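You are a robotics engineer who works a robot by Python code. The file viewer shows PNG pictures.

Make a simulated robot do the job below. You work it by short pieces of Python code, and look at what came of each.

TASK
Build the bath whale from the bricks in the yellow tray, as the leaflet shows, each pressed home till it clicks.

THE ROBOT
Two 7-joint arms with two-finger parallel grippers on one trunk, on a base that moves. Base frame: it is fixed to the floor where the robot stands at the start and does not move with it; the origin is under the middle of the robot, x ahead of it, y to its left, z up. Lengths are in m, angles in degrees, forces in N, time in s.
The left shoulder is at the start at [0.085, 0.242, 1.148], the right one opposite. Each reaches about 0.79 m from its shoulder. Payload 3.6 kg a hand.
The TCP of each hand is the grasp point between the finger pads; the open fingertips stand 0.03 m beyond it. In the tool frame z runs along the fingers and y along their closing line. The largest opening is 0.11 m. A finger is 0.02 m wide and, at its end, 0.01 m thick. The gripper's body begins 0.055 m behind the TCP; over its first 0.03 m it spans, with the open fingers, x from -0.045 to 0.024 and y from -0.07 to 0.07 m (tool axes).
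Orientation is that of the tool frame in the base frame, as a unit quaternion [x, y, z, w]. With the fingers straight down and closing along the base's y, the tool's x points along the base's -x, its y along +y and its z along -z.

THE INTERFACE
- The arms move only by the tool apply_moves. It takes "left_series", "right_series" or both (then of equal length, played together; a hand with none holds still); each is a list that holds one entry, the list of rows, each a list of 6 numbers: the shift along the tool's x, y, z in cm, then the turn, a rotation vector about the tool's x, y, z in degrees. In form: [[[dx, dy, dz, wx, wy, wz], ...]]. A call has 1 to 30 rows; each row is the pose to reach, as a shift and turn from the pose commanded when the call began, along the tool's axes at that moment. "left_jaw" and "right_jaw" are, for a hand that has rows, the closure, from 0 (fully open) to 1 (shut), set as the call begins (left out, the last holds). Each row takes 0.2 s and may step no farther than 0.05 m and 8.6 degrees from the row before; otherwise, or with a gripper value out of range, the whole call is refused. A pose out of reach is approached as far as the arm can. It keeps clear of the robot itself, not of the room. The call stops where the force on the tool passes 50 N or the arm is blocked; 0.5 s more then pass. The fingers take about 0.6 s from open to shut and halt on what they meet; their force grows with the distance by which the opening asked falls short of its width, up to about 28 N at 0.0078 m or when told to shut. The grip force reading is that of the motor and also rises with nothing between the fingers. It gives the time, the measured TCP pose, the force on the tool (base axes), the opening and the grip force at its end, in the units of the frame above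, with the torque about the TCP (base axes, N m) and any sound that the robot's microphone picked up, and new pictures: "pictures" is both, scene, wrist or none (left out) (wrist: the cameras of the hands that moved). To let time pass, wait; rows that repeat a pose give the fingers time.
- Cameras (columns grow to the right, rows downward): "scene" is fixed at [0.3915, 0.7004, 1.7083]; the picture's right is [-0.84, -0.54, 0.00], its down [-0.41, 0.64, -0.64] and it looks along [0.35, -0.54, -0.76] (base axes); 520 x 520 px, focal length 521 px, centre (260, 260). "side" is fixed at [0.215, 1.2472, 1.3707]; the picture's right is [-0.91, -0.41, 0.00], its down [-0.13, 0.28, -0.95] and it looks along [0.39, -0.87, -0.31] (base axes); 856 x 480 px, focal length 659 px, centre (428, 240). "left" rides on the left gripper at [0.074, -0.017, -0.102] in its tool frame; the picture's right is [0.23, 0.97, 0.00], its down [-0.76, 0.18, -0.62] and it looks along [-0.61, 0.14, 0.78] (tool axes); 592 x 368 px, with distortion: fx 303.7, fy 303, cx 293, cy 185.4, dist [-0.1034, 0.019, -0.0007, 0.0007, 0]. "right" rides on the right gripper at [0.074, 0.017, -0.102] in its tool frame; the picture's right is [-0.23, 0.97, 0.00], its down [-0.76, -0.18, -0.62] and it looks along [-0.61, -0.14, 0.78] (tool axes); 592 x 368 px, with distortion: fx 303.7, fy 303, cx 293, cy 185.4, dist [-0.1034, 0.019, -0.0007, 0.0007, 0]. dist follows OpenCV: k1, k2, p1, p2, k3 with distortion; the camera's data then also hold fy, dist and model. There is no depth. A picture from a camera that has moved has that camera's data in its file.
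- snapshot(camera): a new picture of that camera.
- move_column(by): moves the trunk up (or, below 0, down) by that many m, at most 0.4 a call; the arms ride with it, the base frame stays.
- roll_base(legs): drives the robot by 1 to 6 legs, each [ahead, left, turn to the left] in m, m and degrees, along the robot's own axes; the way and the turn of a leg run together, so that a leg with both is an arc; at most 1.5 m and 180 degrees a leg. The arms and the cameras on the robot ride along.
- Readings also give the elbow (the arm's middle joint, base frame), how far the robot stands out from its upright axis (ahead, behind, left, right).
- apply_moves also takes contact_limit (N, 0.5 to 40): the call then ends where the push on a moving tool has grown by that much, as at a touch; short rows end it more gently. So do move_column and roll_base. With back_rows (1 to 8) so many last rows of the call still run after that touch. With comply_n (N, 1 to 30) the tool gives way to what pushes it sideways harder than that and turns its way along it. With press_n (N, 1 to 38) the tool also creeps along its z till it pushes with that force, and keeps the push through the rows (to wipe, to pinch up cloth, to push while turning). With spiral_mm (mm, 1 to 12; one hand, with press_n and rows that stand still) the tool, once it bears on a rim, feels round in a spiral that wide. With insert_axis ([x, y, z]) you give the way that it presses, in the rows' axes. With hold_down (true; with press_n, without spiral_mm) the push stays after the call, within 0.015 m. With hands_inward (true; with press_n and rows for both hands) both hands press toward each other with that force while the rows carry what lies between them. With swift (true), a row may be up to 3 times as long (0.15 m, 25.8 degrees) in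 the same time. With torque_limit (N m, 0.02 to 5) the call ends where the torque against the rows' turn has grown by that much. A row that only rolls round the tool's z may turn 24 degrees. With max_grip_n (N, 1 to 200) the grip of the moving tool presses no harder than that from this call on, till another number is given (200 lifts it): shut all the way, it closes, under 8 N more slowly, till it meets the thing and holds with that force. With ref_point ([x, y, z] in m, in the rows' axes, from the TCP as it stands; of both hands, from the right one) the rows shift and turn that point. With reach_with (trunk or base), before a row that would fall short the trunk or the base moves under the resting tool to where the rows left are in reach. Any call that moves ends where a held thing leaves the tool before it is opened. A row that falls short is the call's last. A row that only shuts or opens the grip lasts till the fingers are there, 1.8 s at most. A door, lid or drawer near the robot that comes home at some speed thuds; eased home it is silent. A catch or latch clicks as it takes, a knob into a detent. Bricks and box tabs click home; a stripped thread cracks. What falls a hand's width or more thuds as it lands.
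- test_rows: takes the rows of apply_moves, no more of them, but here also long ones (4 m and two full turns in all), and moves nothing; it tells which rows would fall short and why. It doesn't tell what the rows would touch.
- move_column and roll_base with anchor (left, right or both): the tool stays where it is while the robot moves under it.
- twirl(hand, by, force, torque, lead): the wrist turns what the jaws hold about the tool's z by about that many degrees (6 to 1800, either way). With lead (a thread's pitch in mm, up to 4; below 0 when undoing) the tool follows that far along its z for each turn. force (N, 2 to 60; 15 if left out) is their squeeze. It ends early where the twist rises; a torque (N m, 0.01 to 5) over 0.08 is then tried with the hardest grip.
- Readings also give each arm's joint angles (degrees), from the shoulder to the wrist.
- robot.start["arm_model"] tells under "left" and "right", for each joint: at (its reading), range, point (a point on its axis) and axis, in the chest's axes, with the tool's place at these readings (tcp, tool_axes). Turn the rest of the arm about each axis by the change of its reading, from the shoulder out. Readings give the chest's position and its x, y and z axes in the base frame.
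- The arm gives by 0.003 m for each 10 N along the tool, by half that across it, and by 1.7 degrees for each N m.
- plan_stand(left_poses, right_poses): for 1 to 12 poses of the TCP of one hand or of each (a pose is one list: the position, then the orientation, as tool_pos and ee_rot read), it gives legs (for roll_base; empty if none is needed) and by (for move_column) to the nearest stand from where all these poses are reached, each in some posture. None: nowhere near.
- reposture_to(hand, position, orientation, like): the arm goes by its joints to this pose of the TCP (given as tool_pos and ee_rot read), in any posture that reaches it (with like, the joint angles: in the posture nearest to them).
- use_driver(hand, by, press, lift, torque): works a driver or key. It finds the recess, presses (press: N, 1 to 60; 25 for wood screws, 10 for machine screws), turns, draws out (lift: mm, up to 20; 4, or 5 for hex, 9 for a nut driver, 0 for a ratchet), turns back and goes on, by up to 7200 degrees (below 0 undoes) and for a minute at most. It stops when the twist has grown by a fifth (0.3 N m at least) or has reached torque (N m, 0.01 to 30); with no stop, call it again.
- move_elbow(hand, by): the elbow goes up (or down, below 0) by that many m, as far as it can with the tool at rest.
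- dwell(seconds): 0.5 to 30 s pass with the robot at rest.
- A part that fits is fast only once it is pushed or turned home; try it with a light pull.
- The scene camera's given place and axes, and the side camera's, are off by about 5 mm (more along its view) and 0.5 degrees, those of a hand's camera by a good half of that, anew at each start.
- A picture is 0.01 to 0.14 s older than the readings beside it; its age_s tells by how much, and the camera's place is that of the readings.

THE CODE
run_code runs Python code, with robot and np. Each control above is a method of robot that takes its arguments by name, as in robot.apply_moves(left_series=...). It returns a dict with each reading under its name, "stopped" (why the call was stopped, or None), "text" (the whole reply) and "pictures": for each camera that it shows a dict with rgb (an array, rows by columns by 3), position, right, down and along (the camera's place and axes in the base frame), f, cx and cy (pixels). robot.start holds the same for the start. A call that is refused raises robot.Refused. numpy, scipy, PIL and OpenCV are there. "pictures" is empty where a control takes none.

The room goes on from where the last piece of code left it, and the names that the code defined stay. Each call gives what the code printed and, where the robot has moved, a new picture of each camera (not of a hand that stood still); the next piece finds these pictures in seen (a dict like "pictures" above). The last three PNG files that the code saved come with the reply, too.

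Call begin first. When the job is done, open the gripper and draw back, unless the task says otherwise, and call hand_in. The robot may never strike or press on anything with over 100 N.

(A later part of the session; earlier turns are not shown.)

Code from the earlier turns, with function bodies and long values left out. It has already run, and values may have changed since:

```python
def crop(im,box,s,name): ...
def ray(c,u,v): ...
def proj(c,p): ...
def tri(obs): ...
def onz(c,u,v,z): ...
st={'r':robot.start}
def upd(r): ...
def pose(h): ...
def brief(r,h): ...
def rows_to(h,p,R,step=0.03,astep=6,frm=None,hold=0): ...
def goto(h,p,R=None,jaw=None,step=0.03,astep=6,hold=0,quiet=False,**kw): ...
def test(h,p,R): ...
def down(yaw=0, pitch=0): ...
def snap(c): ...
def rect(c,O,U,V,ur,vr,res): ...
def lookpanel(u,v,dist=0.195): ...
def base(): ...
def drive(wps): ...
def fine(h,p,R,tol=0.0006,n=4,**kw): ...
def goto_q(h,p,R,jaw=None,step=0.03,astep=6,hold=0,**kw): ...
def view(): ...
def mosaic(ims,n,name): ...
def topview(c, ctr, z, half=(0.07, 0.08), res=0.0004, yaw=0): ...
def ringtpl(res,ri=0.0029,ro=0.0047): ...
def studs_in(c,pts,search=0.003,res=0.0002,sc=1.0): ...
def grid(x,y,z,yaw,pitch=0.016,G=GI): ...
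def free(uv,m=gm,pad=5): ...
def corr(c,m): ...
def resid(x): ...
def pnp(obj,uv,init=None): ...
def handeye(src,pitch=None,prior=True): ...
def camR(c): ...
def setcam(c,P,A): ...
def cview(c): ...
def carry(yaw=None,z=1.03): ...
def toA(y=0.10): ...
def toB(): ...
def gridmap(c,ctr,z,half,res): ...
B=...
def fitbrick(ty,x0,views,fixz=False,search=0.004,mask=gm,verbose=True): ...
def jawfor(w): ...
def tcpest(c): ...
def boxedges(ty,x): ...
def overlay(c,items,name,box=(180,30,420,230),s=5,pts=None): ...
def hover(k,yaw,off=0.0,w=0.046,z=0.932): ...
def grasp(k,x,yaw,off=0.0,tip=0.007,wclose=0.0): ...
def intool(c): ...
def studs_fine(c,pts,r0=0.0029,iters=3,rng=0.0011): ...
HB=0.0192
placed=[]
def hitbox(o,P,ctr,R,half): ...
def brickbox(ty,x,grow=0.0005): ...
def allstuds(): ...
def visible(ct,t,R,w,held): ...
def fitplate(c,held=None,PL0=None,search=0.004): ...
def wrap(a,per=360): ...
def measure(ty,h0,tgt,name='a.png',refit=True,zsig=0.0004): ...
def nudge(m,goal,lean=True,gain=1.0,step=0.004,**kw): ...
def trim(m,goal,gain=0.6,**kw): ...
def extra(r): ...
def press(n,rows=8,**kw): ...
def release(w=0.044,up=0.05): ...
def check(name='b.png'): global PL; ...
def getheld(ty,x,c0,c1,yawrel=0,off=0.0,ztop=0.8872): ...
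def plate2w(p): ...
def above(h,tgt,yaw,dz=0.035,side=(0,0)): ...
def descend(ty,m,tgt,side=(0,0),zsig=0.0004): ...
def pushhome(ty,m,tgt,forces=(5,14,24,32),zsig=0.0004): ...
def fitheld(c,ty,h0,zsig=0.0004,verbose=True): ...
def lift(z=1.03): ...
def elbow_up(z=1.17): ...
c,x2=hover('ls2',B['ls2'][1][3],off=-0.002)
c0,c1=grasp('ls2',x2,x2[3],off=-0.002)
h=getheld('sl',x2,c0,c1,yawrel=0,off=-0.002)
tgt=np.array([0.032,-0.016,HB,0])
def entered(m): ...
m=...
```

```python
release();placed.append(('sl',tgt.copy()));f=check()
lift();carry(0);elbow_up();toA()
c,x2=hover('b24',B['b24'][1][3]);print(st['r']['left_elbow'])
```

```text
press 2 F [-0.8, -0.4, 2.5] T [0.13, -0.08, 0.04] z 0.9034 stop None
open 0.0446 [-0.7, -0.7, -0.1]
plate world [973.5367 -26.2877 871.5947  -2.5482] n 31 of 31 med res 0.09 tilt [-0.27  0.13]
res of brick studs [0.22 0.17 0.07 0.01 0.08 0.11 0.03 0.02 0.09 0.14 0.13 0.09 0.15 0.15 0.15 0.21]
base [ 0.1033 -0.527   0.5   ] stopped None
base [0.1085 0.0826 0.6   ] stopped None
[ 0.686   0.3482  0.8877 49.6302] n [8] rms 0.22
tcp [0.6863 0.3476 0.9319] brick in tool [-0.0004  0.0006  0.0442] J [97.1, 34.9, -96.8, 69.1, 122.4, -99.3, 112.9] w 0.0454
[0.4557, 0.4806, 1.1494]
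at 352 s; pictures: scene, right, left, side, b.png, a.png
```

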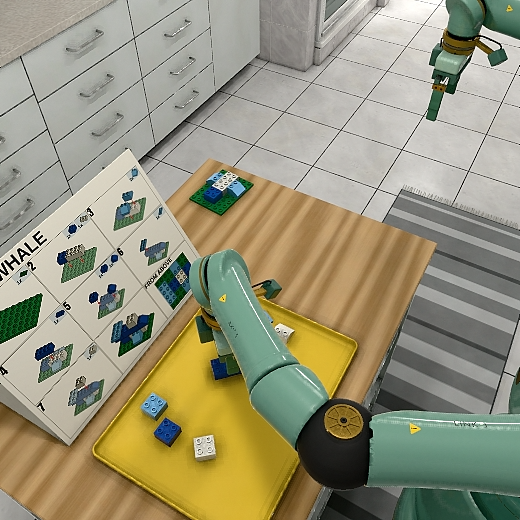

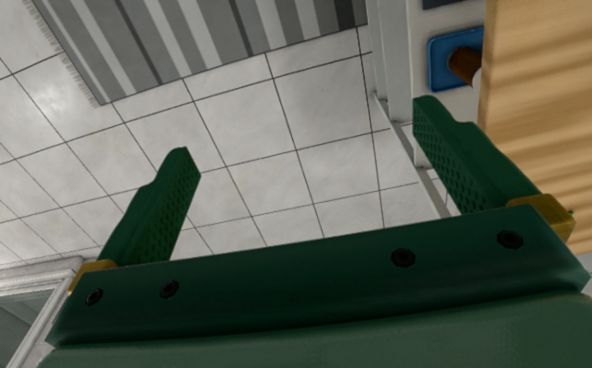

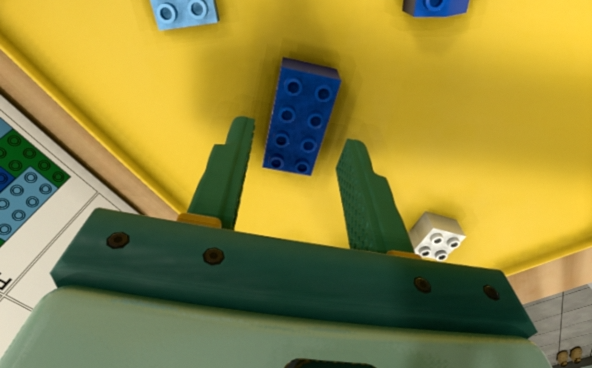

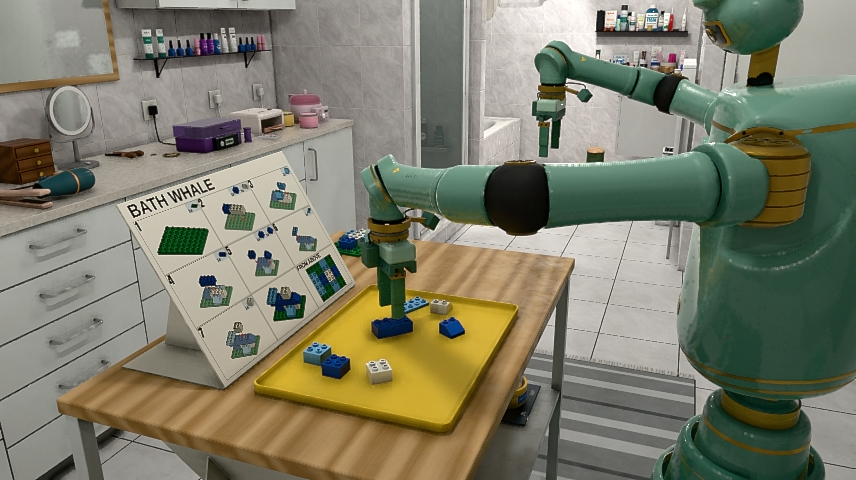

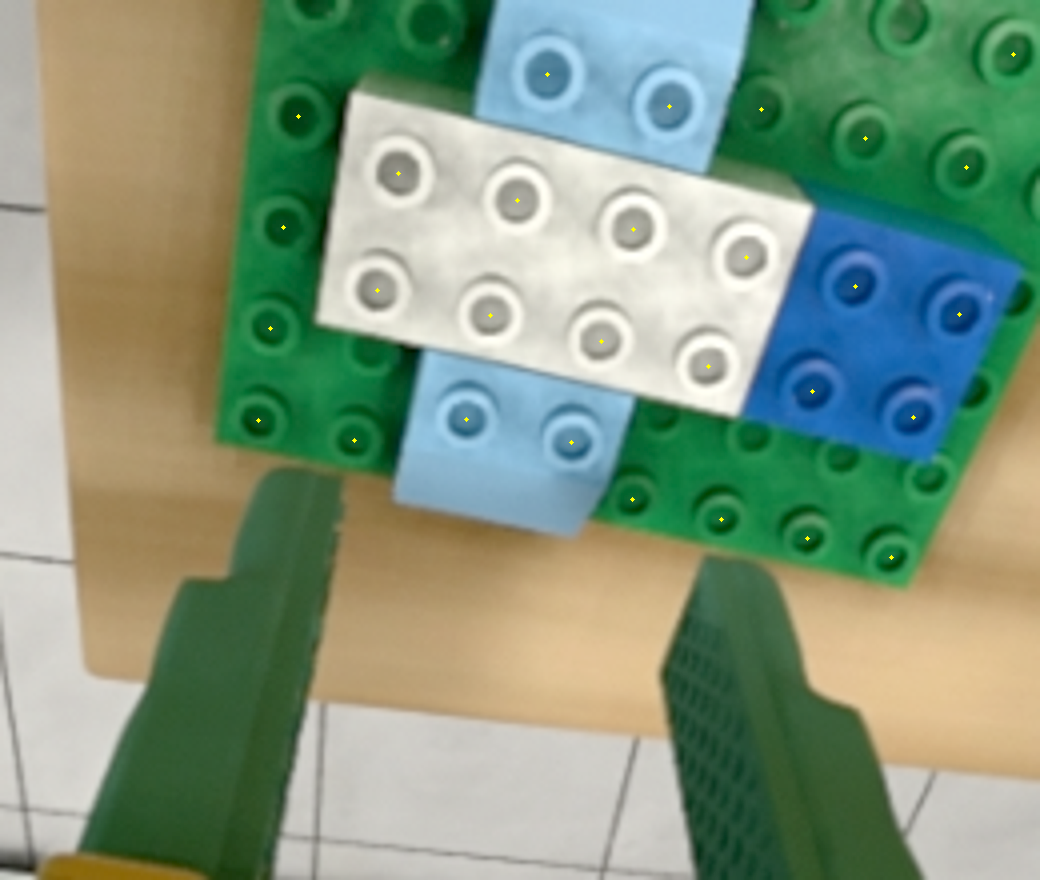

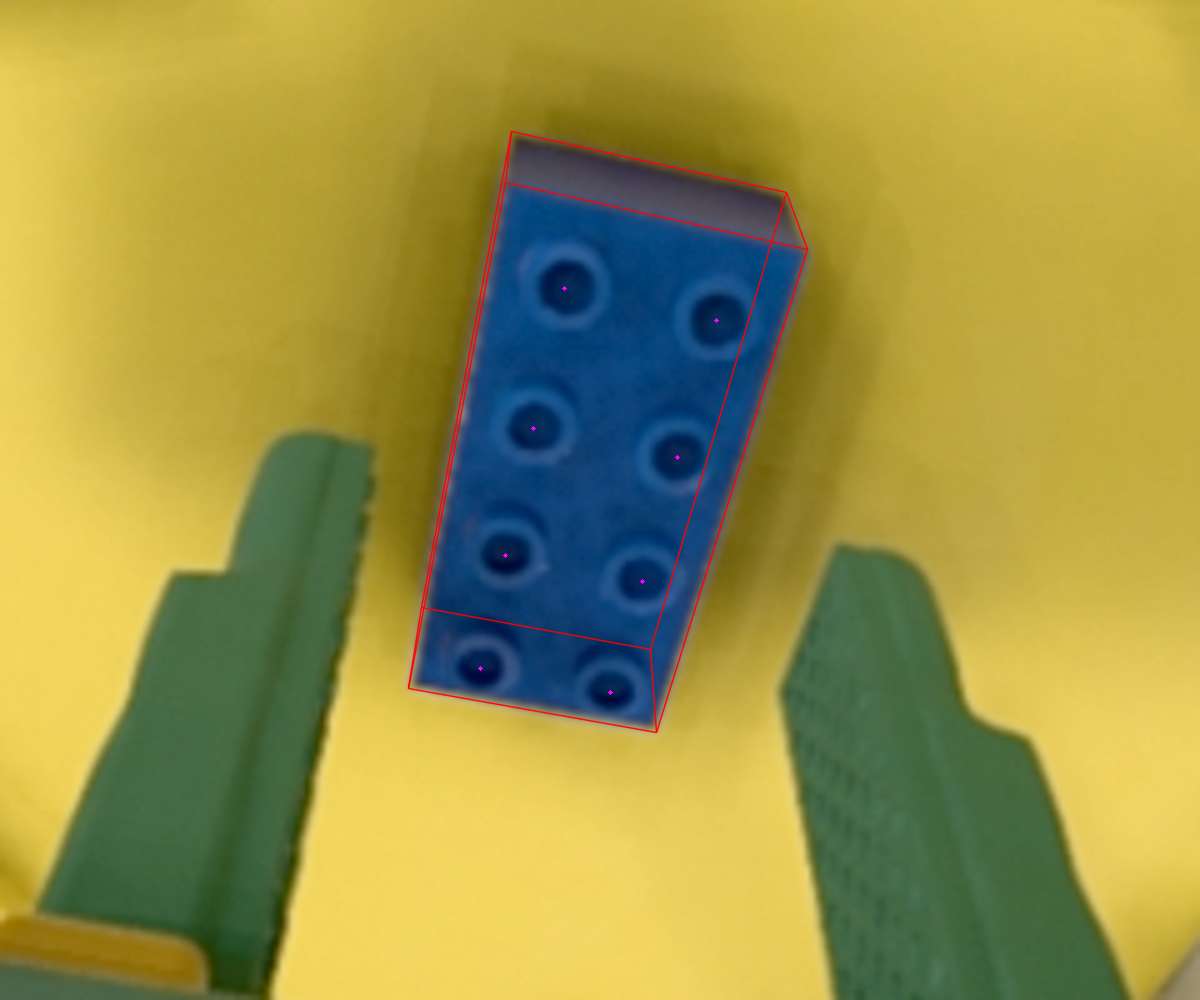

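```python
c0,c1=grasp('b24',x2,x2[3]);h=getheld('24',x2,c0,c1)
lift();carry(-30);elbow_up();toB()
tgt=np.array([0,0,2*HB,90]);above(h,tgt,-90,dz=0.03)
m=measure('24',h,tgt);print(st['r']['left_elbow'])
```

```text
t 357.8 stop None pos [0.686  0.3479 0.8999] F [-0.5, 0.2, 0.8] T [0.02, 0.0, 0.02] w 0.0312 gf 7.4 J [93.6, 34.2, -96.8, 67.8, 118.5, -95.4, 111.5]
t 358.7 stop None pos [0.686  0.3479 0.9   ] F [-0.2, -0.2, -0.2] T [-0.03, 0.04, 0.01] w 0.0303 gf 27.1 J [93.6, 34.3, -96.7, 67.9, 118.4, -95.2, 111.5]
t 361.3 stop None pos [0.6881 0.3469 0.9618] F [-0.1, 0.3, -0.7] T [0.02, -0.03, -0.04] w 0.0303 gf 27.1 J [100.2, 34.6, -96.6, 69.1, 125.7, -103.4, 115.5]
held [  0.0759   0.4473 -12.2886  -0.0517] n 8 rms 0.09
base [ 0.0996 -0.5162 -0.2   ] stopped None
base [ 0.5716 -0.5179  0.5   ] stopped None
held [  0.0748   0.4041 -12.2188  -0.0057] n 8 rms 0.07
plate world [973.0724 -27.3961 870.9375  -2.5675] n 17 of 17 med res 0.11 tilt [0.14 0.26]
OFFSET mm (plate frame) [ 0.09  0.06 28.82] dyaw -0.03 lean [-0.33  0.01] F [0.1, 0.0, 0.1]
[0.6907, 0.0319, 1.1589]
at 380 s; pictures: scene, right, left, side, b.png, a.png
```

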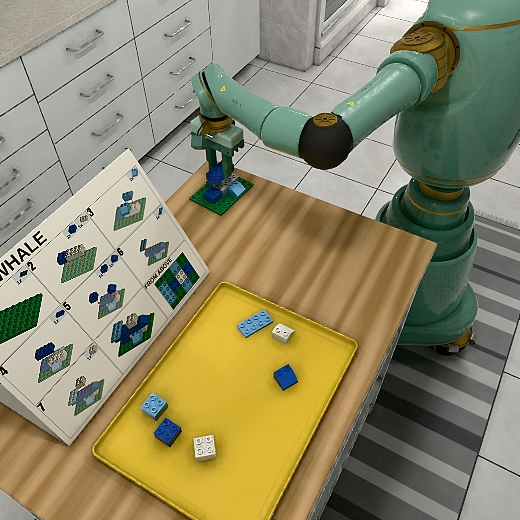

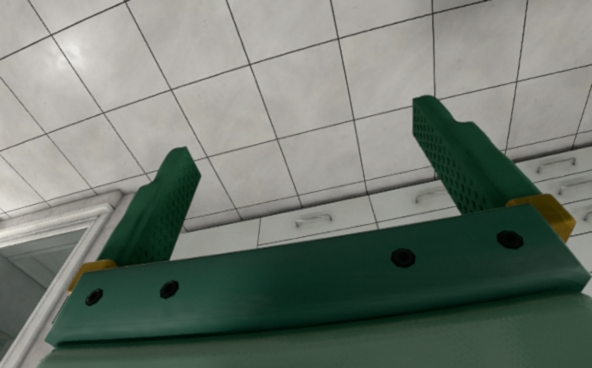

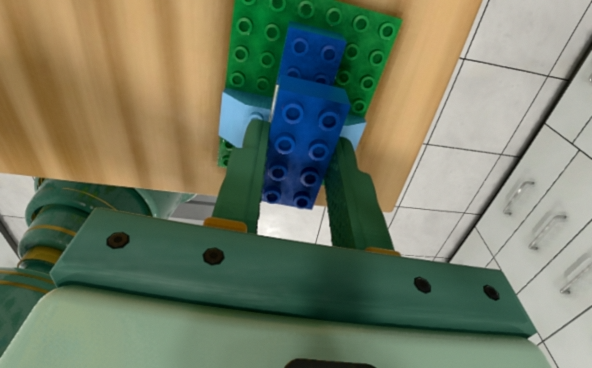

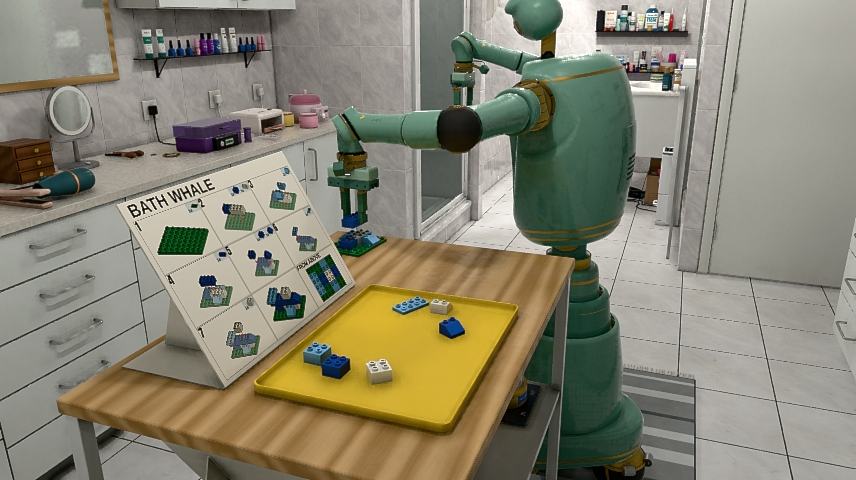

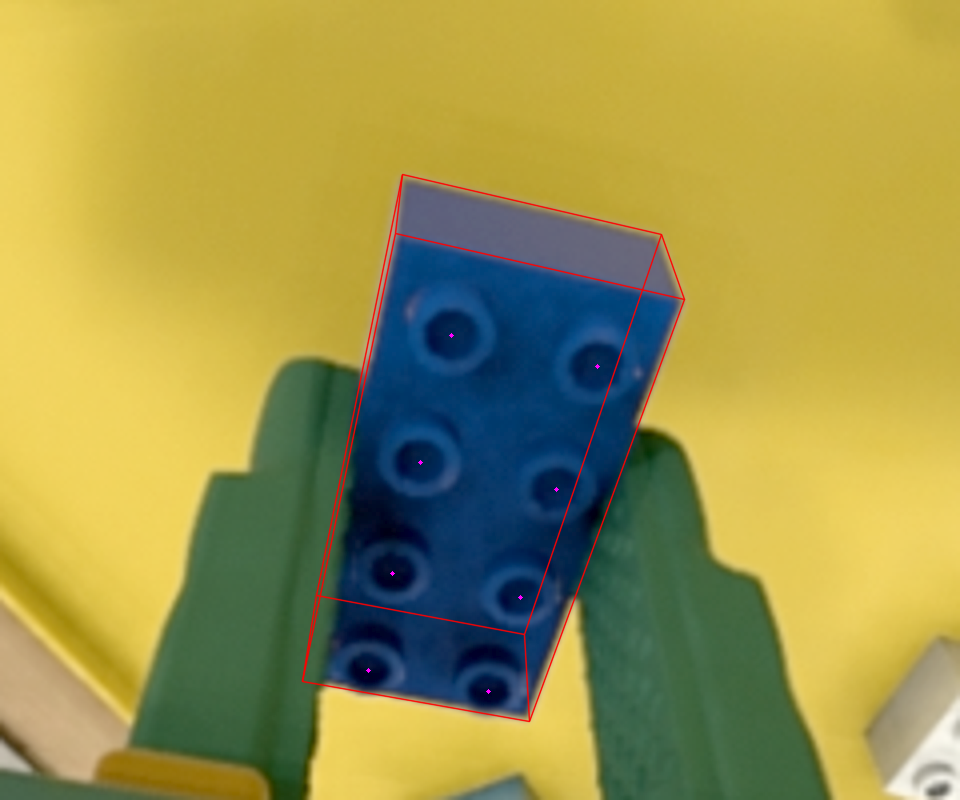

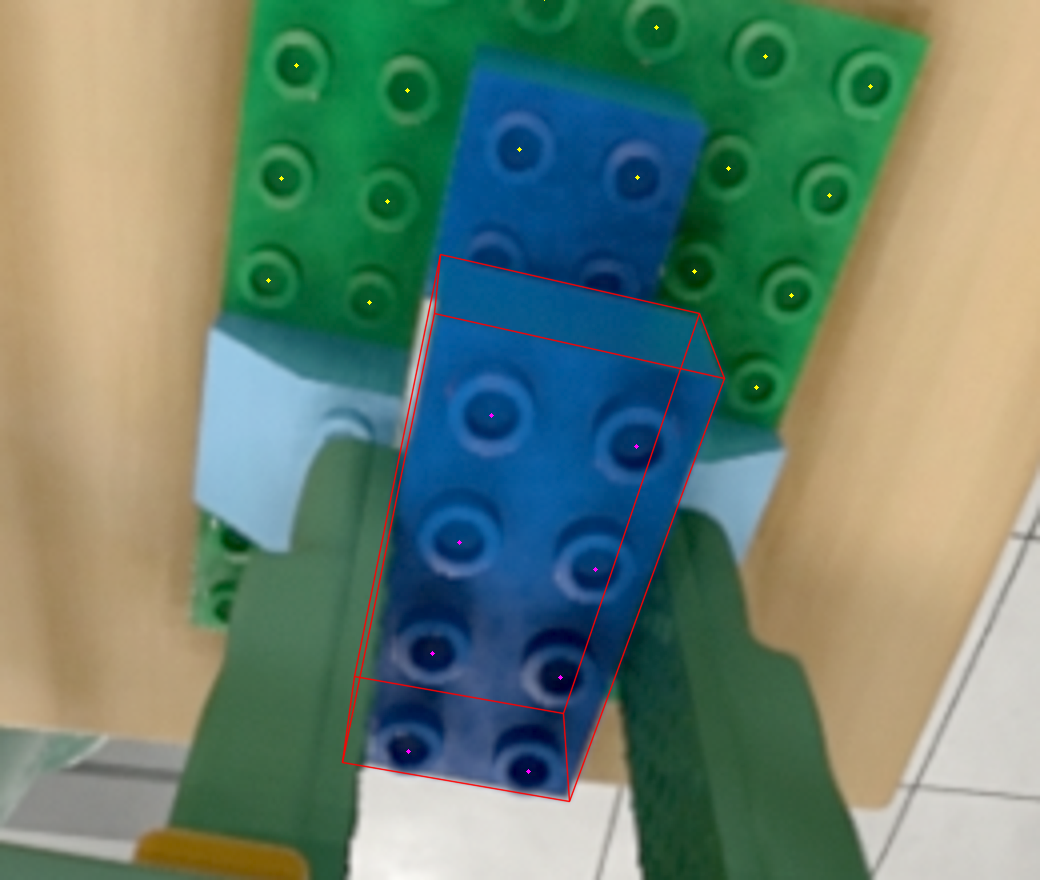

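```python
m=descend('24',m,tgt)
if entered(m): m=pushhome('24',m,tgt,forces=(5,14,24,30))
```

```text
held [  0.0808   0.4104 -12.2431   0.001 ] n 8 rms 0.06
plate world [972.9095 -27.2185 870.1183  -2.6067] n 16 of 16 med res 0.10 tilt [0.22 0.31]
OFFSET mm (plate frame) [-0.02  0.1  23.69] dyaw -0.04 lean [-0.39  0.06] F [0.4, 0.2, -1.2]
held [  0.1145   0.4214 -12.3315  -0.0002] n 8 rms 0.07
plate world [973.0015 -27.4679 871.0519  -2.5281] n 16 of 16 med res 0.12 tilt [0.12 0.24]
OFFSET mm (plate frame) [ 0.4  -1.15 14.63] dyaw -0.03 lean [-0.28  0.01] F [0.3, 0.4, 1.0]
held [  0.1138   0.4204 -12.3298  -0.0109] n 8 rms 0.08
plate world [972.3016 -27.1559 870.7395  -2.6128] n 16 of 16 med res 0.10 tilt [0.07 0.26]
OFFSET mm (plate frame) [ 0.2  -0.3   7.41] dyaw 0.35 lean [-0.04  0.17] F [0.0, 0.1, 0.3]
held [  0.149    0.4155 -12.3874  -0.04  ] n 8 rms 0.06
plate world [972.7869 -27.5925 869.7737  -2.588 ] n 15 of 15 med res 0.09 tilt [0.11 0.32]
OFFSET mm (plate frame) [-0.47  0.23  5.4 ] dyaw 0.35 lean [-0.05  0.13] F [-0.4, 0.5, 0.0]
held [  0.1206   0.4164 -12.3411  -0.0221] n 8 rms 0.06
plate world [973.1334 -27.6101 870.5982  -2.5651] n 16 of 16 med res 0.14 tilt [-0.01  0.26]
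OFFSET mm (plate frame) [0.01 0.3  5.91] dyaw -0.19 lean [0.06 0.12] F [0.2, 0.6, 0.1]
held [  0.1511   0.4211 -12.388   -0.0235] n 8 rms 0.07
plate world [973.1859 -27.6376 870.5532  -2.5667] n 16 of 16 med res 0.10 tilt [0.04 0.3 ]
OFFSET mm (plate frame) [-0.06  0.31  5.86] dyaw -0.19 lean [0.03 0.17] F [0.7, 0.1, -0.2]
held [  0.1301   0.4188 -12.3498  -0.0343] n 8 rms 0.07
plate world [972.6195 -27.7235 870.4877  -2.573 ] n 16 of 16 med res 0.10 tilt [0.02 0.3 ]
OFFSET mm (plate frame) [ 0.15 -0.15  3.89] dyaw -0.14 lean [-0.01  0.12] F [-0.1, 1.0, -0.3]
press 5 F [-1.3, 0.3, 5.8] T [0.03, 0.07, 0.0] z 0.9248 stop None
held [  0.1516   0.4204 -12.3804  -0.0304] n 8 rms 0.07
plate world [972.6511 -28.2344 870.6185  -2.9277] n 16 of 16 med res 0.08 tilt [0.03 0.24]
OFFSET mm (plate frame) [ 0.12 -0.15  3.25] dyaw 0.18 lean [0.01 0.11] F [-2.0, 0.6, 5.7]
press 14 F [-3.1, 1.4, 14.7] T [0.04, 0.08, 0.0] z 0.9244 stop None
held [  0.1389   0.4113 -12.3693  -0.021 ] n 8 rms 0.05
plate world [972.4961 -27.119  870.9944  -2.9728] n 15 of 15 med res 0.12 tilt [0.14 0.3 ]
OFFSET mm (plate frame) [ 0.1  -0.14  2.83] dyaw 0.21 lean [-0.18  0.05] F [-2.5, 0.7, 15.3]
press 24 F [-3.2, 2.2, 24.1] T [-0.06, 0.08, -0.02] z 0.9225 stop None
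   >> heard: click
held [  0.1105   0.3998 -12.2953  -0.0426] n 8 rms 0.06
plate world [972.4696 -27.8269 870.9473  -2.9525] n 15 of 15 med res 0.11 tilt [0.27 0.29]
OFFSET mm (plate frame) [ 0.13 -0.08  0.11] dyaw 0.18 lean [-0.28  0.25] F [-2.1, 1.5, 23.6]
at 397 s; pictures: scene, left, side, a.png
```

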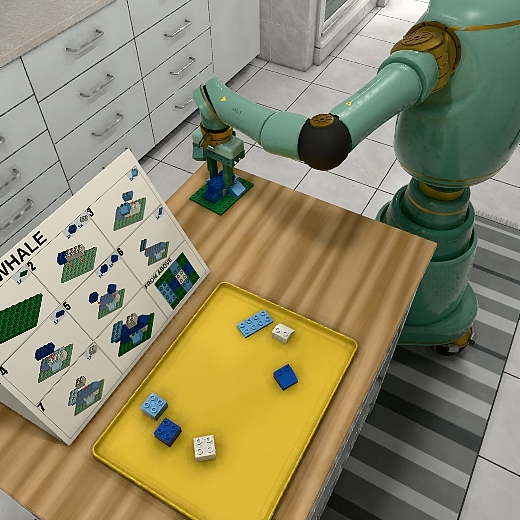

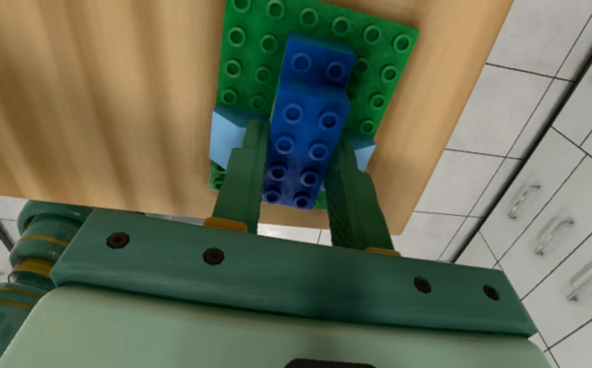

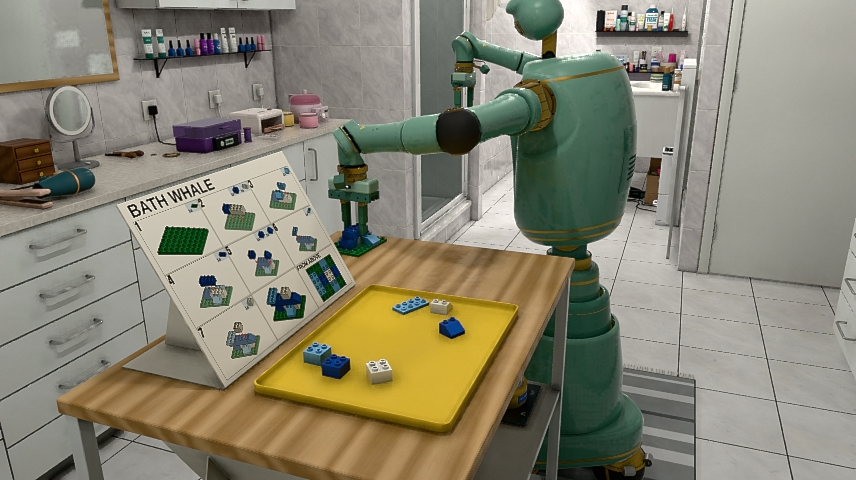

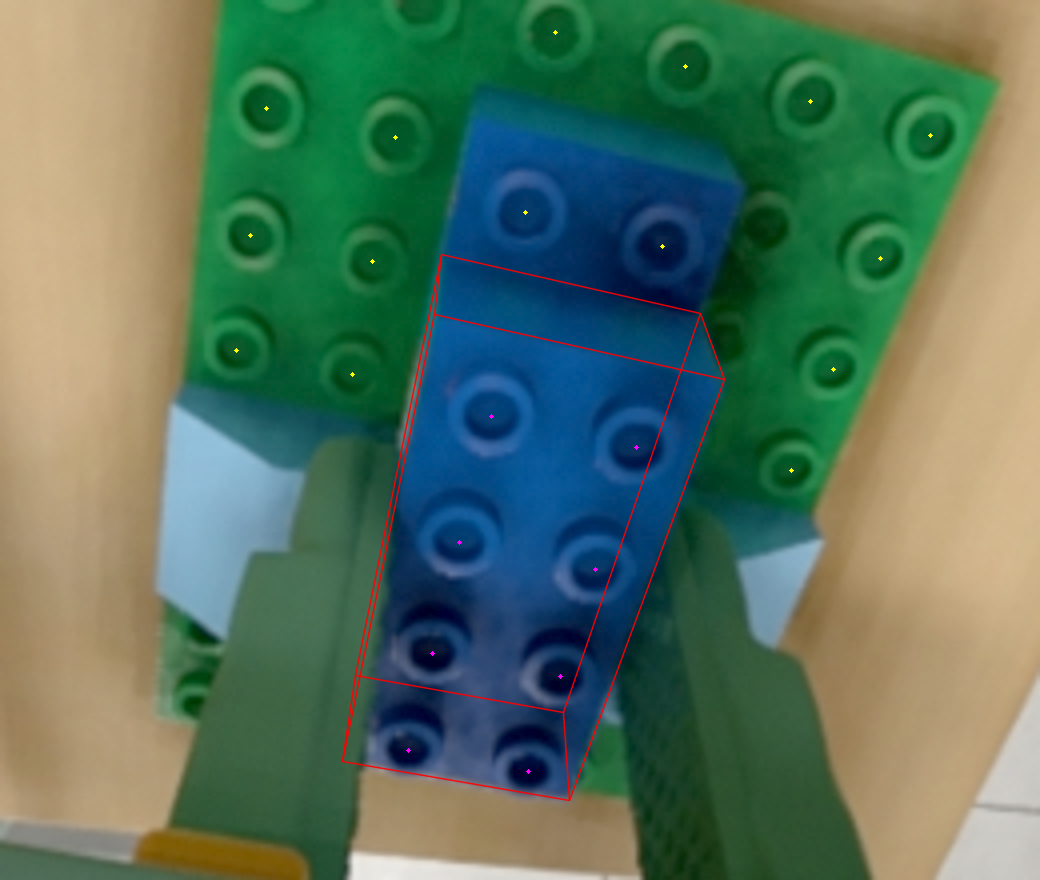

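```python
release();placed.append(('24',tgt.copy()));f=check()
lift();carry(-20);elbow_up();toA(0.17)
c,x2=hover('b22b',B['b22b'][1][3],off=0.004);print(st['r']['left_elbow'])
```

```text
press 2 F [-0.6, 0.4, 2.9] T [0.0, -0.13, 0.04] z 0.9226 stop None
open 0.0435 [0.7, -0.2, -0.3]
plate world [972.2155 -27.9818 870.195   -2.9364] n 26 of 26 med res 0.07 tilt [0.13 0.13]
res of brick studs [0.26 0.13 0.2  0.09 0.22 0.07 0.16 0.01 0.03 0.04 0.09 0.02 0.13]
base [ 0.0938 -0.5303  0.3   ] stopped None
base [ 0.1197  0.2051 -1.3   ] stopped None
[0.7026 0.504  0.8865 0.7695] n [4] rms 0.25
tcp [0.7058 0.5034 0.9317] brick in tool [0.0034 0.0006 0.0452] J [88.4, 40.2, -81.0, 68.4, 116.8, -108.4, 63.8] w 0.0453
[0.462, 0.6183, 1.1177]
at 418 s; pictures: scene, right, left, side, b.png, a.png
```

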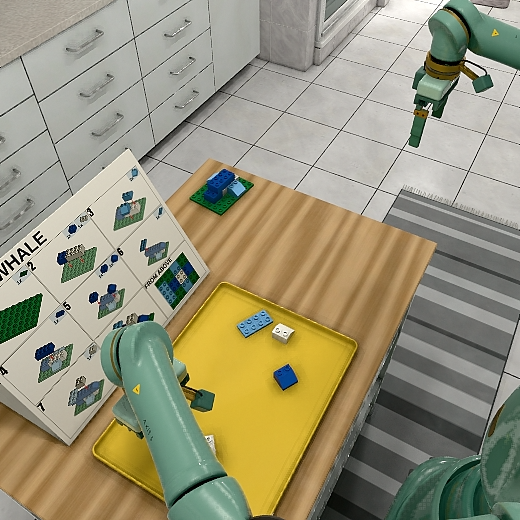

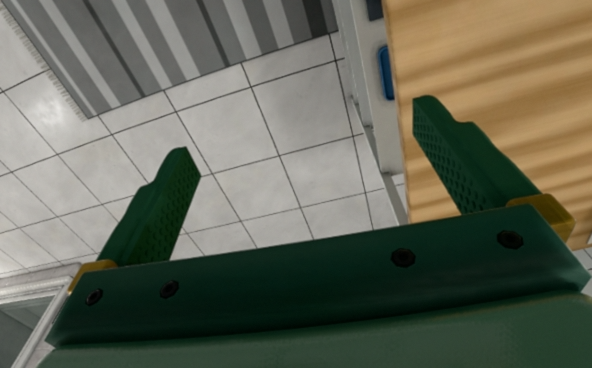

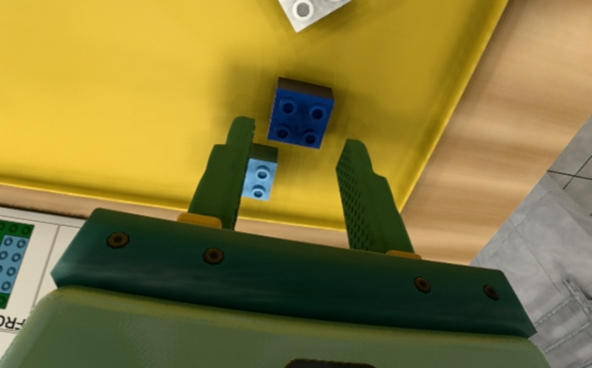

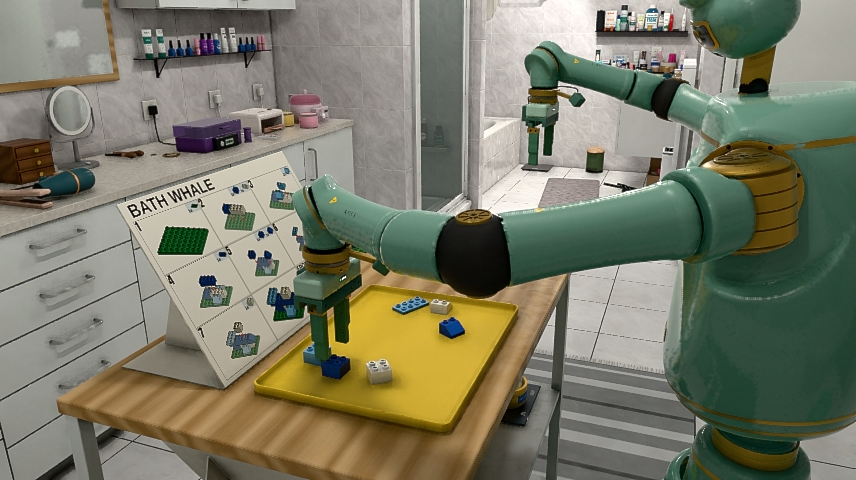

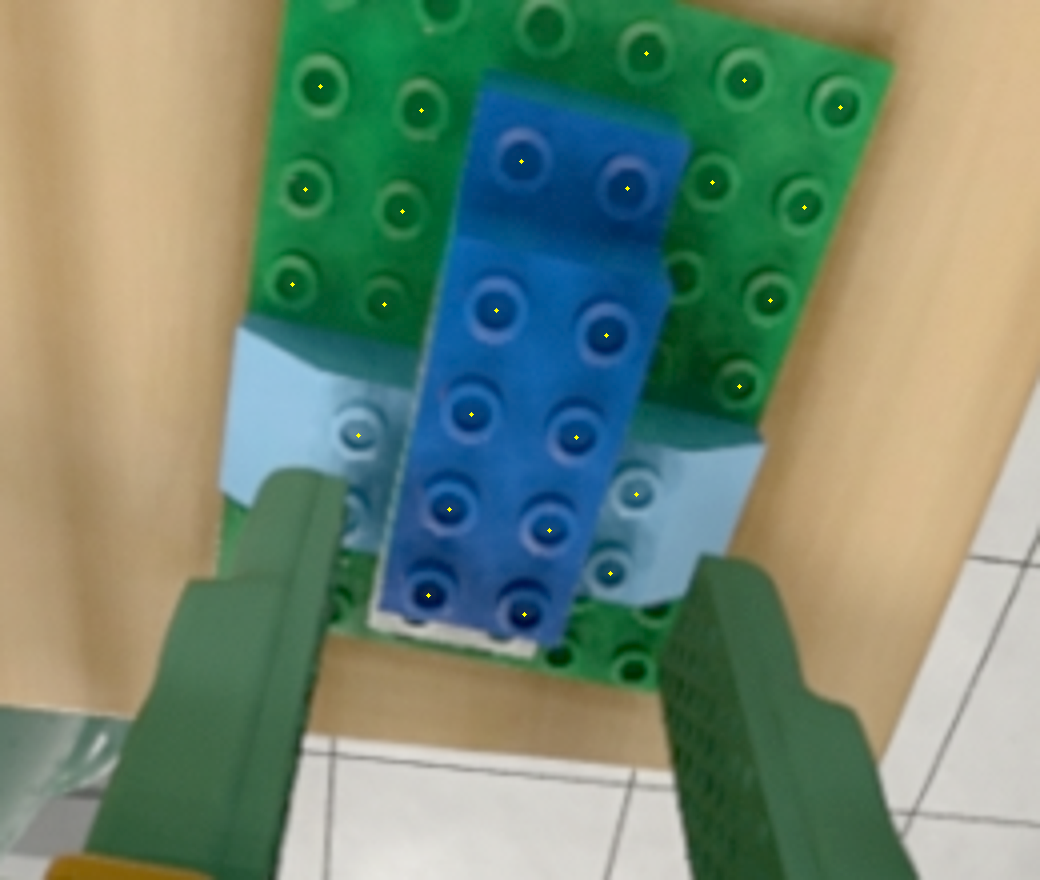

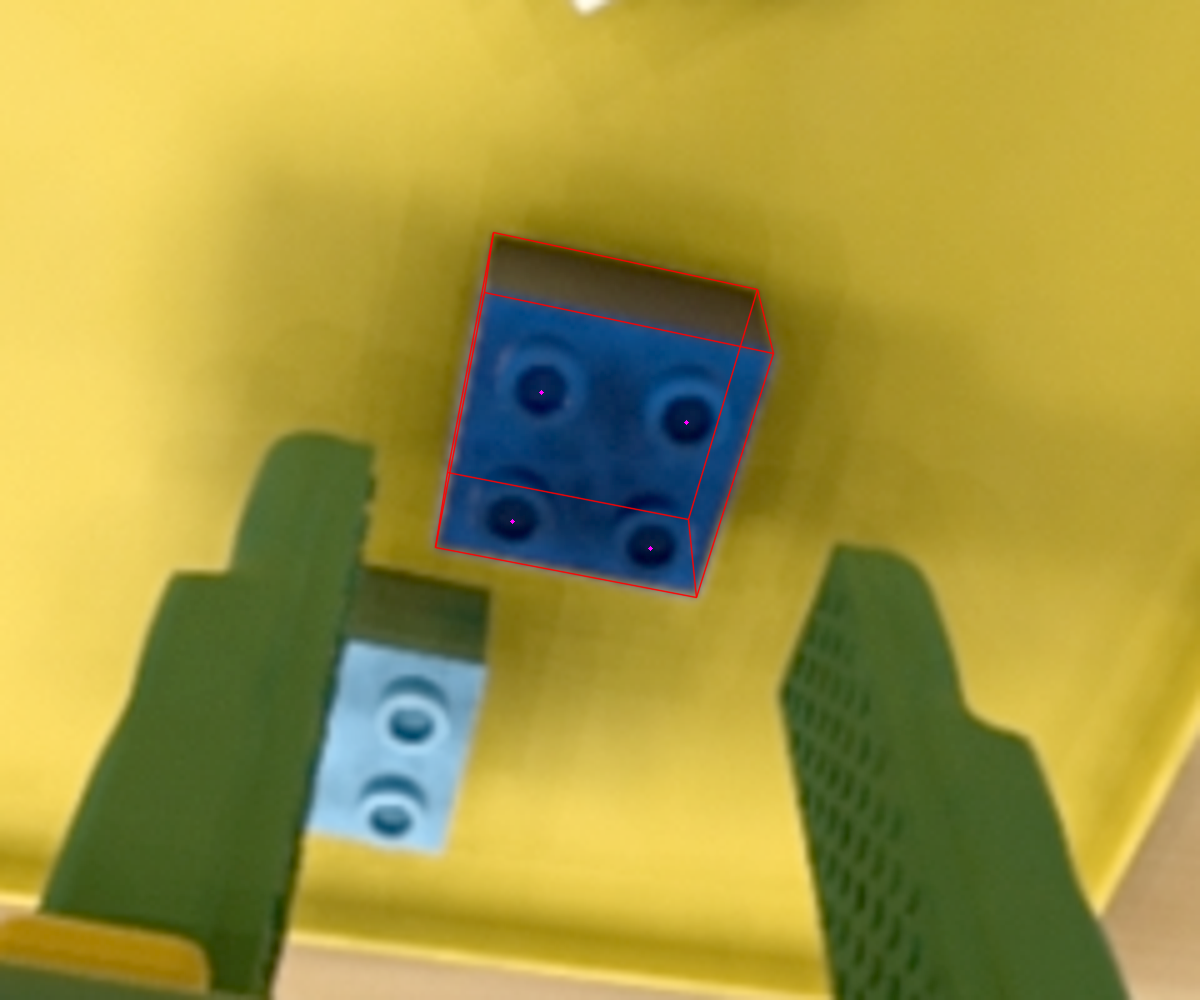

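```python
c0,c1=grasp('b22b',x2,x2[3],off=0.0035,tip=0.005);h=getheld('22',x2,c0,c1,off=0.0035)
lift();carry(-30);elbow_up();toB()
tgt=np.array([0,0.048,2*HB,90]);above(h,tgt,-90,dz=0.033,side=(0,0.002))
m=measure('22',h,tgt);print(st['r']['left_elbow'])
```

```text
t 423.6 stop None pos [0.7066 0.5036 0.8995] F [0.3, 0.6, -0.2] T [0.03, 0.0, -0.02] w 0.0313 gf 8.0 J [84.9, 39.3, -80.8, 66.7, 113.0, -104.2, 61.9]
t 424.5 stop None pos [0.7067 0.504  0.8996] F [0.5, 0.7, 0.1] T [0.01, -0.03, 0.04] w 0.0305 gf 27.0 J [84.9, 39.3, -80.8, 66.7, 112.9, -104.2, 61.9]
t 426.9 stop None pos [0.7078 0.5062 0.9575] F [0.4, -0.5, 0.7] T [0.03, 0.0, 0.0] w 0.0305 gf 26.7 J [91.2, 40.3, -80.9, 68.2, 120.3, -112.3, 65.8]
held [ -4.0098   0.4617 -11.9964  -0.0809] n 4 rms 0.03
base [ 0.1068 -0.5322 -0.3   ] stopped None
base [ 0.5525 -0.5153  0.1   ] stopped None
held [ -4.0804   0.4124 -11.8593  -0.0945] n 4 rms 0.06
plate world [972.8897 -27.4733 869.6498  -2.8588] n 14 of 14 med res 0.07 tilt [0.09 0.18]
OFFSET mm (plate frame) [ 0.73 -1.08 31.87] dyaw -0.43 lean [-0.31  0.29] F [-0.8, -0.1, -0.1]
[0.6858, 0.032, 1.1516]
at 445 s; pictures: scene, right, left, side, b.png, a.png
```

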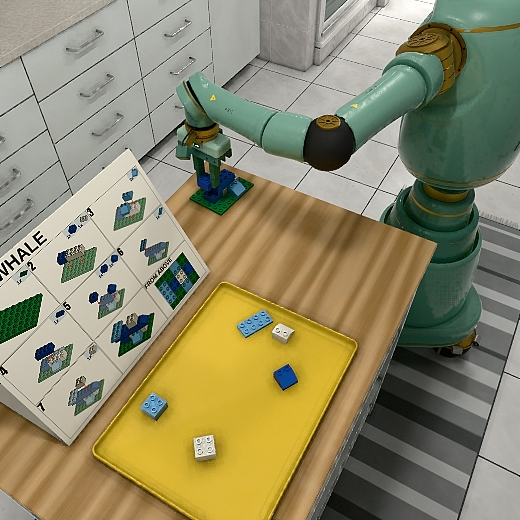

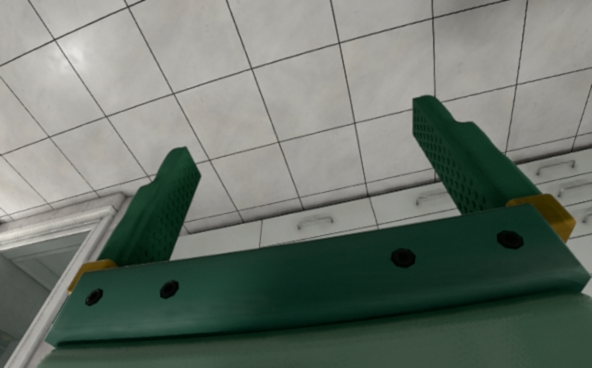

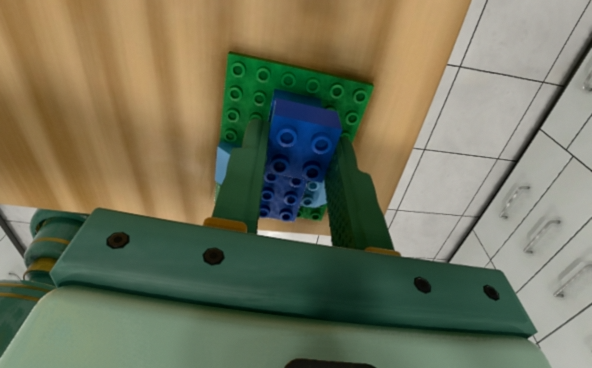

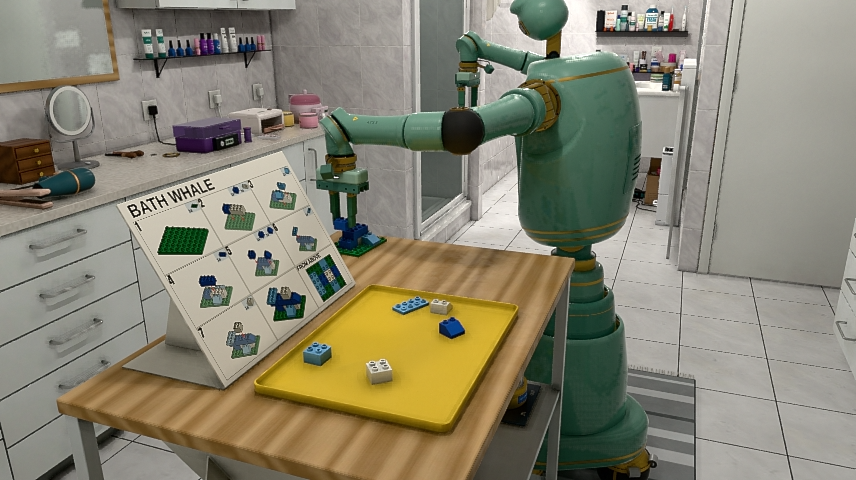

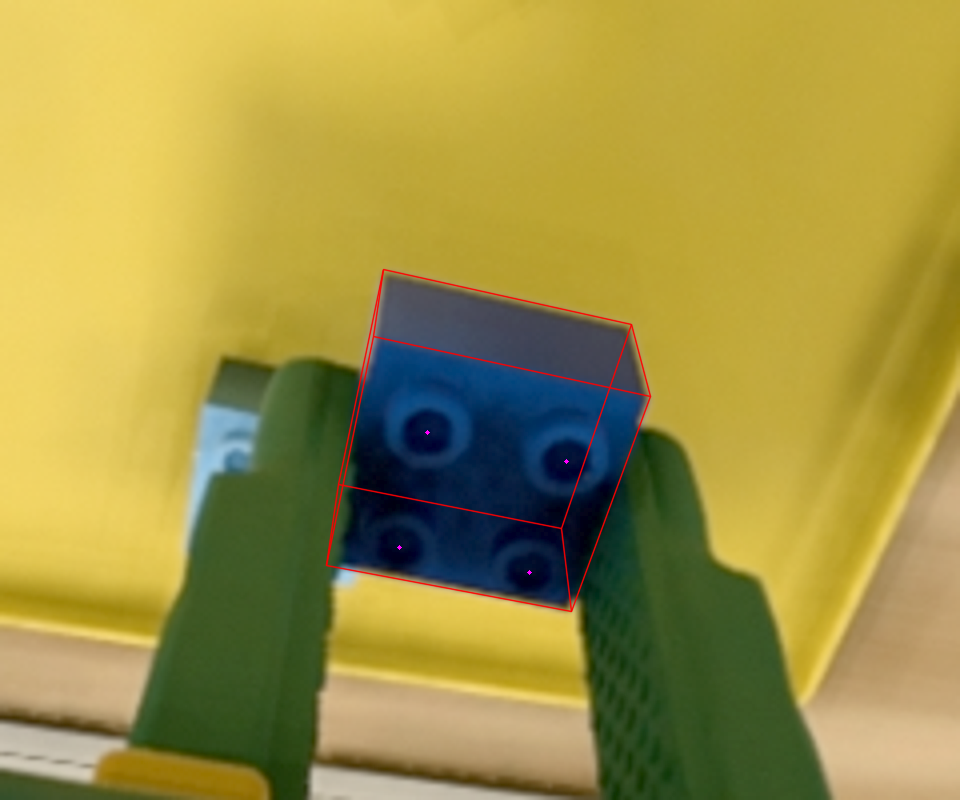

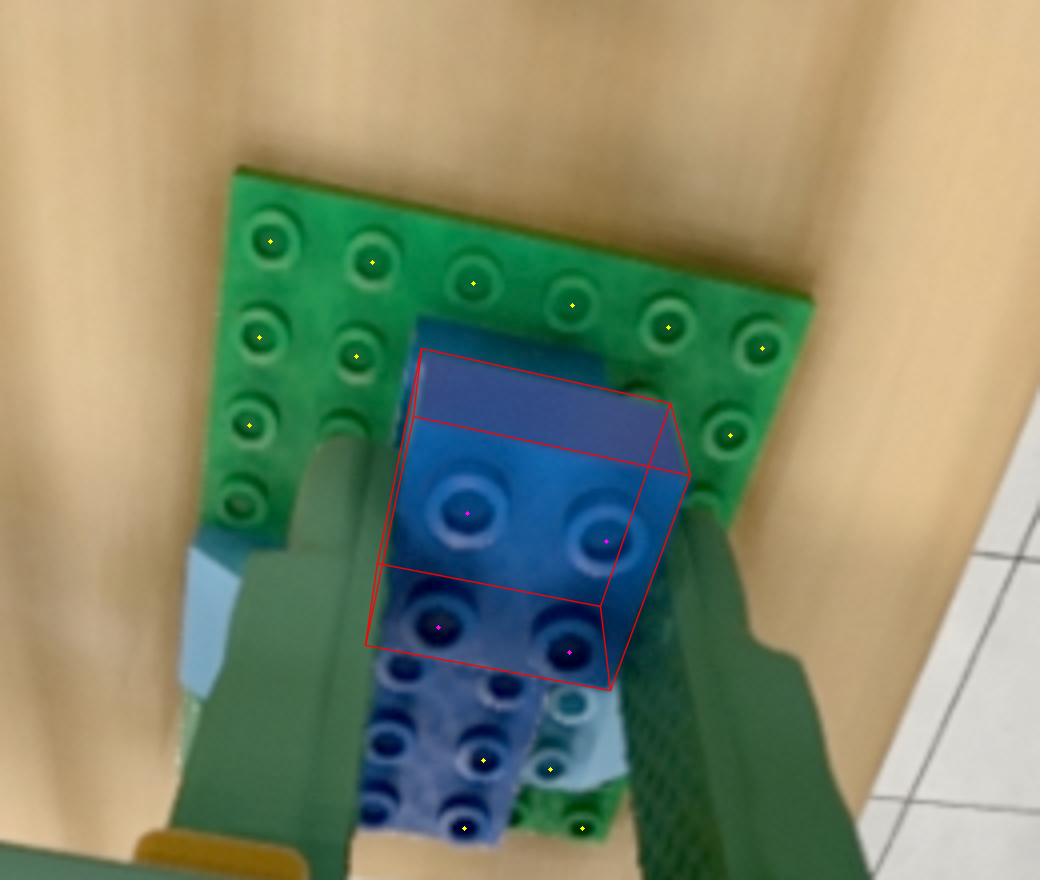

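```python
m=descend('22',m,tgt,side=(0,0.002))
if entered(m): m=pushhome('22',m,tgt,forces=(4,10,14))
```

```text
held [ -4.138    0.4079 -11.7726  -0.0718] n 4 rms 0.07
plate world [972.7544 -28.175  869.9369  -2.8838] n 15 of 15 med res 0.08 tilt [0.05 0.29]
OFFSET mm (plate frame) [-0.06  2.83 24.35] dyaw 0.12 lean [ 0.07 -0.16] F [0.4, 0.6, -0.3]
held [ -4.0998   0.4116 -11.8199  -0.0615] n 4 rms 0.06
plate world [972.4136 -27.6305 870.5145  -2.8651] n 7 of 7 med res 0.11 tilt [-0.01  0.08]
OFFSET mm (plate frame) [ 0.76  1.46 13.56] dyaw 0.07 lean [ 0.29 -0.23] F [0.0, 0.9, -0.2]
held [ -4.1261   0.4059 -11.7474  -0.04  ] n 4 rms 0.07
plate world [971.8961 -28.4855 871.0443  -2.8049] n 8 of 8 med res 0.10 tilt [0.07 0.15]
OFFSET mm (plate frame) [0.15 0.85 8.85] dyaw 0.05 lean [ 0.25 -0.12] F [-0.1, 0.0, 1.0]
held [ -4.1091   0.4062 -11.8135  -0.1038] n 4 rms 0.07
plate world [972.3435 -27.8041 870.5719  -3.0014] n 9 of 9 med res 0.07 tilt [0.02 0.3 ]
OFFSET mm (plate frame) [-0.78  0.75  5.3 ] dyaw 0.17 lean [ 0.06 -0.18] F [-0.2, 0.0, 1.0]
held [ -4.0688   0.4143 -11.8781  -0.107 ] n 4 rms 0.06
plate world [972.0087 -27.5232 870.141   -2.8205] n 9 of 9 med res 0.07 tilt [0.01 0.17]
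OFFSET mm (plate frame) [-0.24  0.75  5.79] dyaw 0.01 lean [ 0.22 -0.16] F [-0.6, -0.1, 0.0]
held [ -4.1429   0.4007 -11.7411  -0.0639] n 4 rms 0.06
plate world [972.6109 -28.9037 870.4537  -2.9308] n 10 of 10 med res 0.09 tilt [0.24 0.22]
OFFSET mm (plate frame) [ 0.25 -0.38  5.91] dyaw 0.15 lean [0.12 0.  ] F [0.6, 0.3, 0.0]
held [ -4.1217   0.4037 -11.7643  -0.0773] n 4 rms 0.05
plate world [973.0309 -28.3175 869.9287  -2.9823] n 9 of 9 med res 0.09 tilt [0.08 0.25]
OFFSET mm (plate frame) [ 0.68 -0.34  6.39] dyaw -0.35 lean [ 0.15 -0.12] F [-0.6, -0.4, 0.5]
held [ -4.1166   0.4034 -11.8017  -0.075 ] n 4 rms 0.05
plate world [972.6192 -27.485  871.7475  -2.8881] n 9 of 9 med res 0.07 tilt [0.06 0.19]
OFFSET mm (plate frame) [0.16 0.58 4.88] dyaw -0.41 lean [ 0.2  -0.16] F [-0.2, 0.7, -0.1]
held [ -4.093    0.4034 -11.8297  -0.0753] n 4 rms 0.06
plate world [972.8529 -28.5515 870.5956  -2.769 ] n 9 of 9 med res 0.09 tilt [0.08 0.24]
OFFSET mm (plate frame) [ 0.09 -0.14  3.5 ] dyaw -0.05 lean [ 0.17 -0.08] F [-0.2, 0.8, -0.7]
press 4 F [-1.4, 0.0, 4.1] T [-0.04, -0.03, 0.02] z 0.9242 stop None
held [ -4.1217   0.4077 -11.7839  -0.0425] n 4 rms 0.07
plate world [971.6938 -28.1756 871.0305  -2.7043] n 9 of 9 med res 0.08 tilt [0.04 0.29]
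OFFSET mm (plate frame) [ 0.11 -0.1   2.62] dyaw -0.06 lean [ 0.16 -0.13] F [-1.0, -0.6, 4.5]
press 10 F [-1.2, 0.5, 9.6] T [-0.09, 0.07, 0.01] z 0.9217 stop None
   >> heard: click
held [ -4.1151   0.4105 -11.7828  -0.024 ] n 4 rms 0.07
plate world [971.3806 -27.2495 871.293   -2.7577] n 9 of 9 med res 0.10 tilt [0.13 0.3 ]
OFFSET mm (plate frame) [ 0.11 -0.14  0.01] dyaw -0.00 lean [-0.09 -0.14] F [-0.9, 0.0, 9.8]
at 461 s; pictures: scene, left, side, a.png
```

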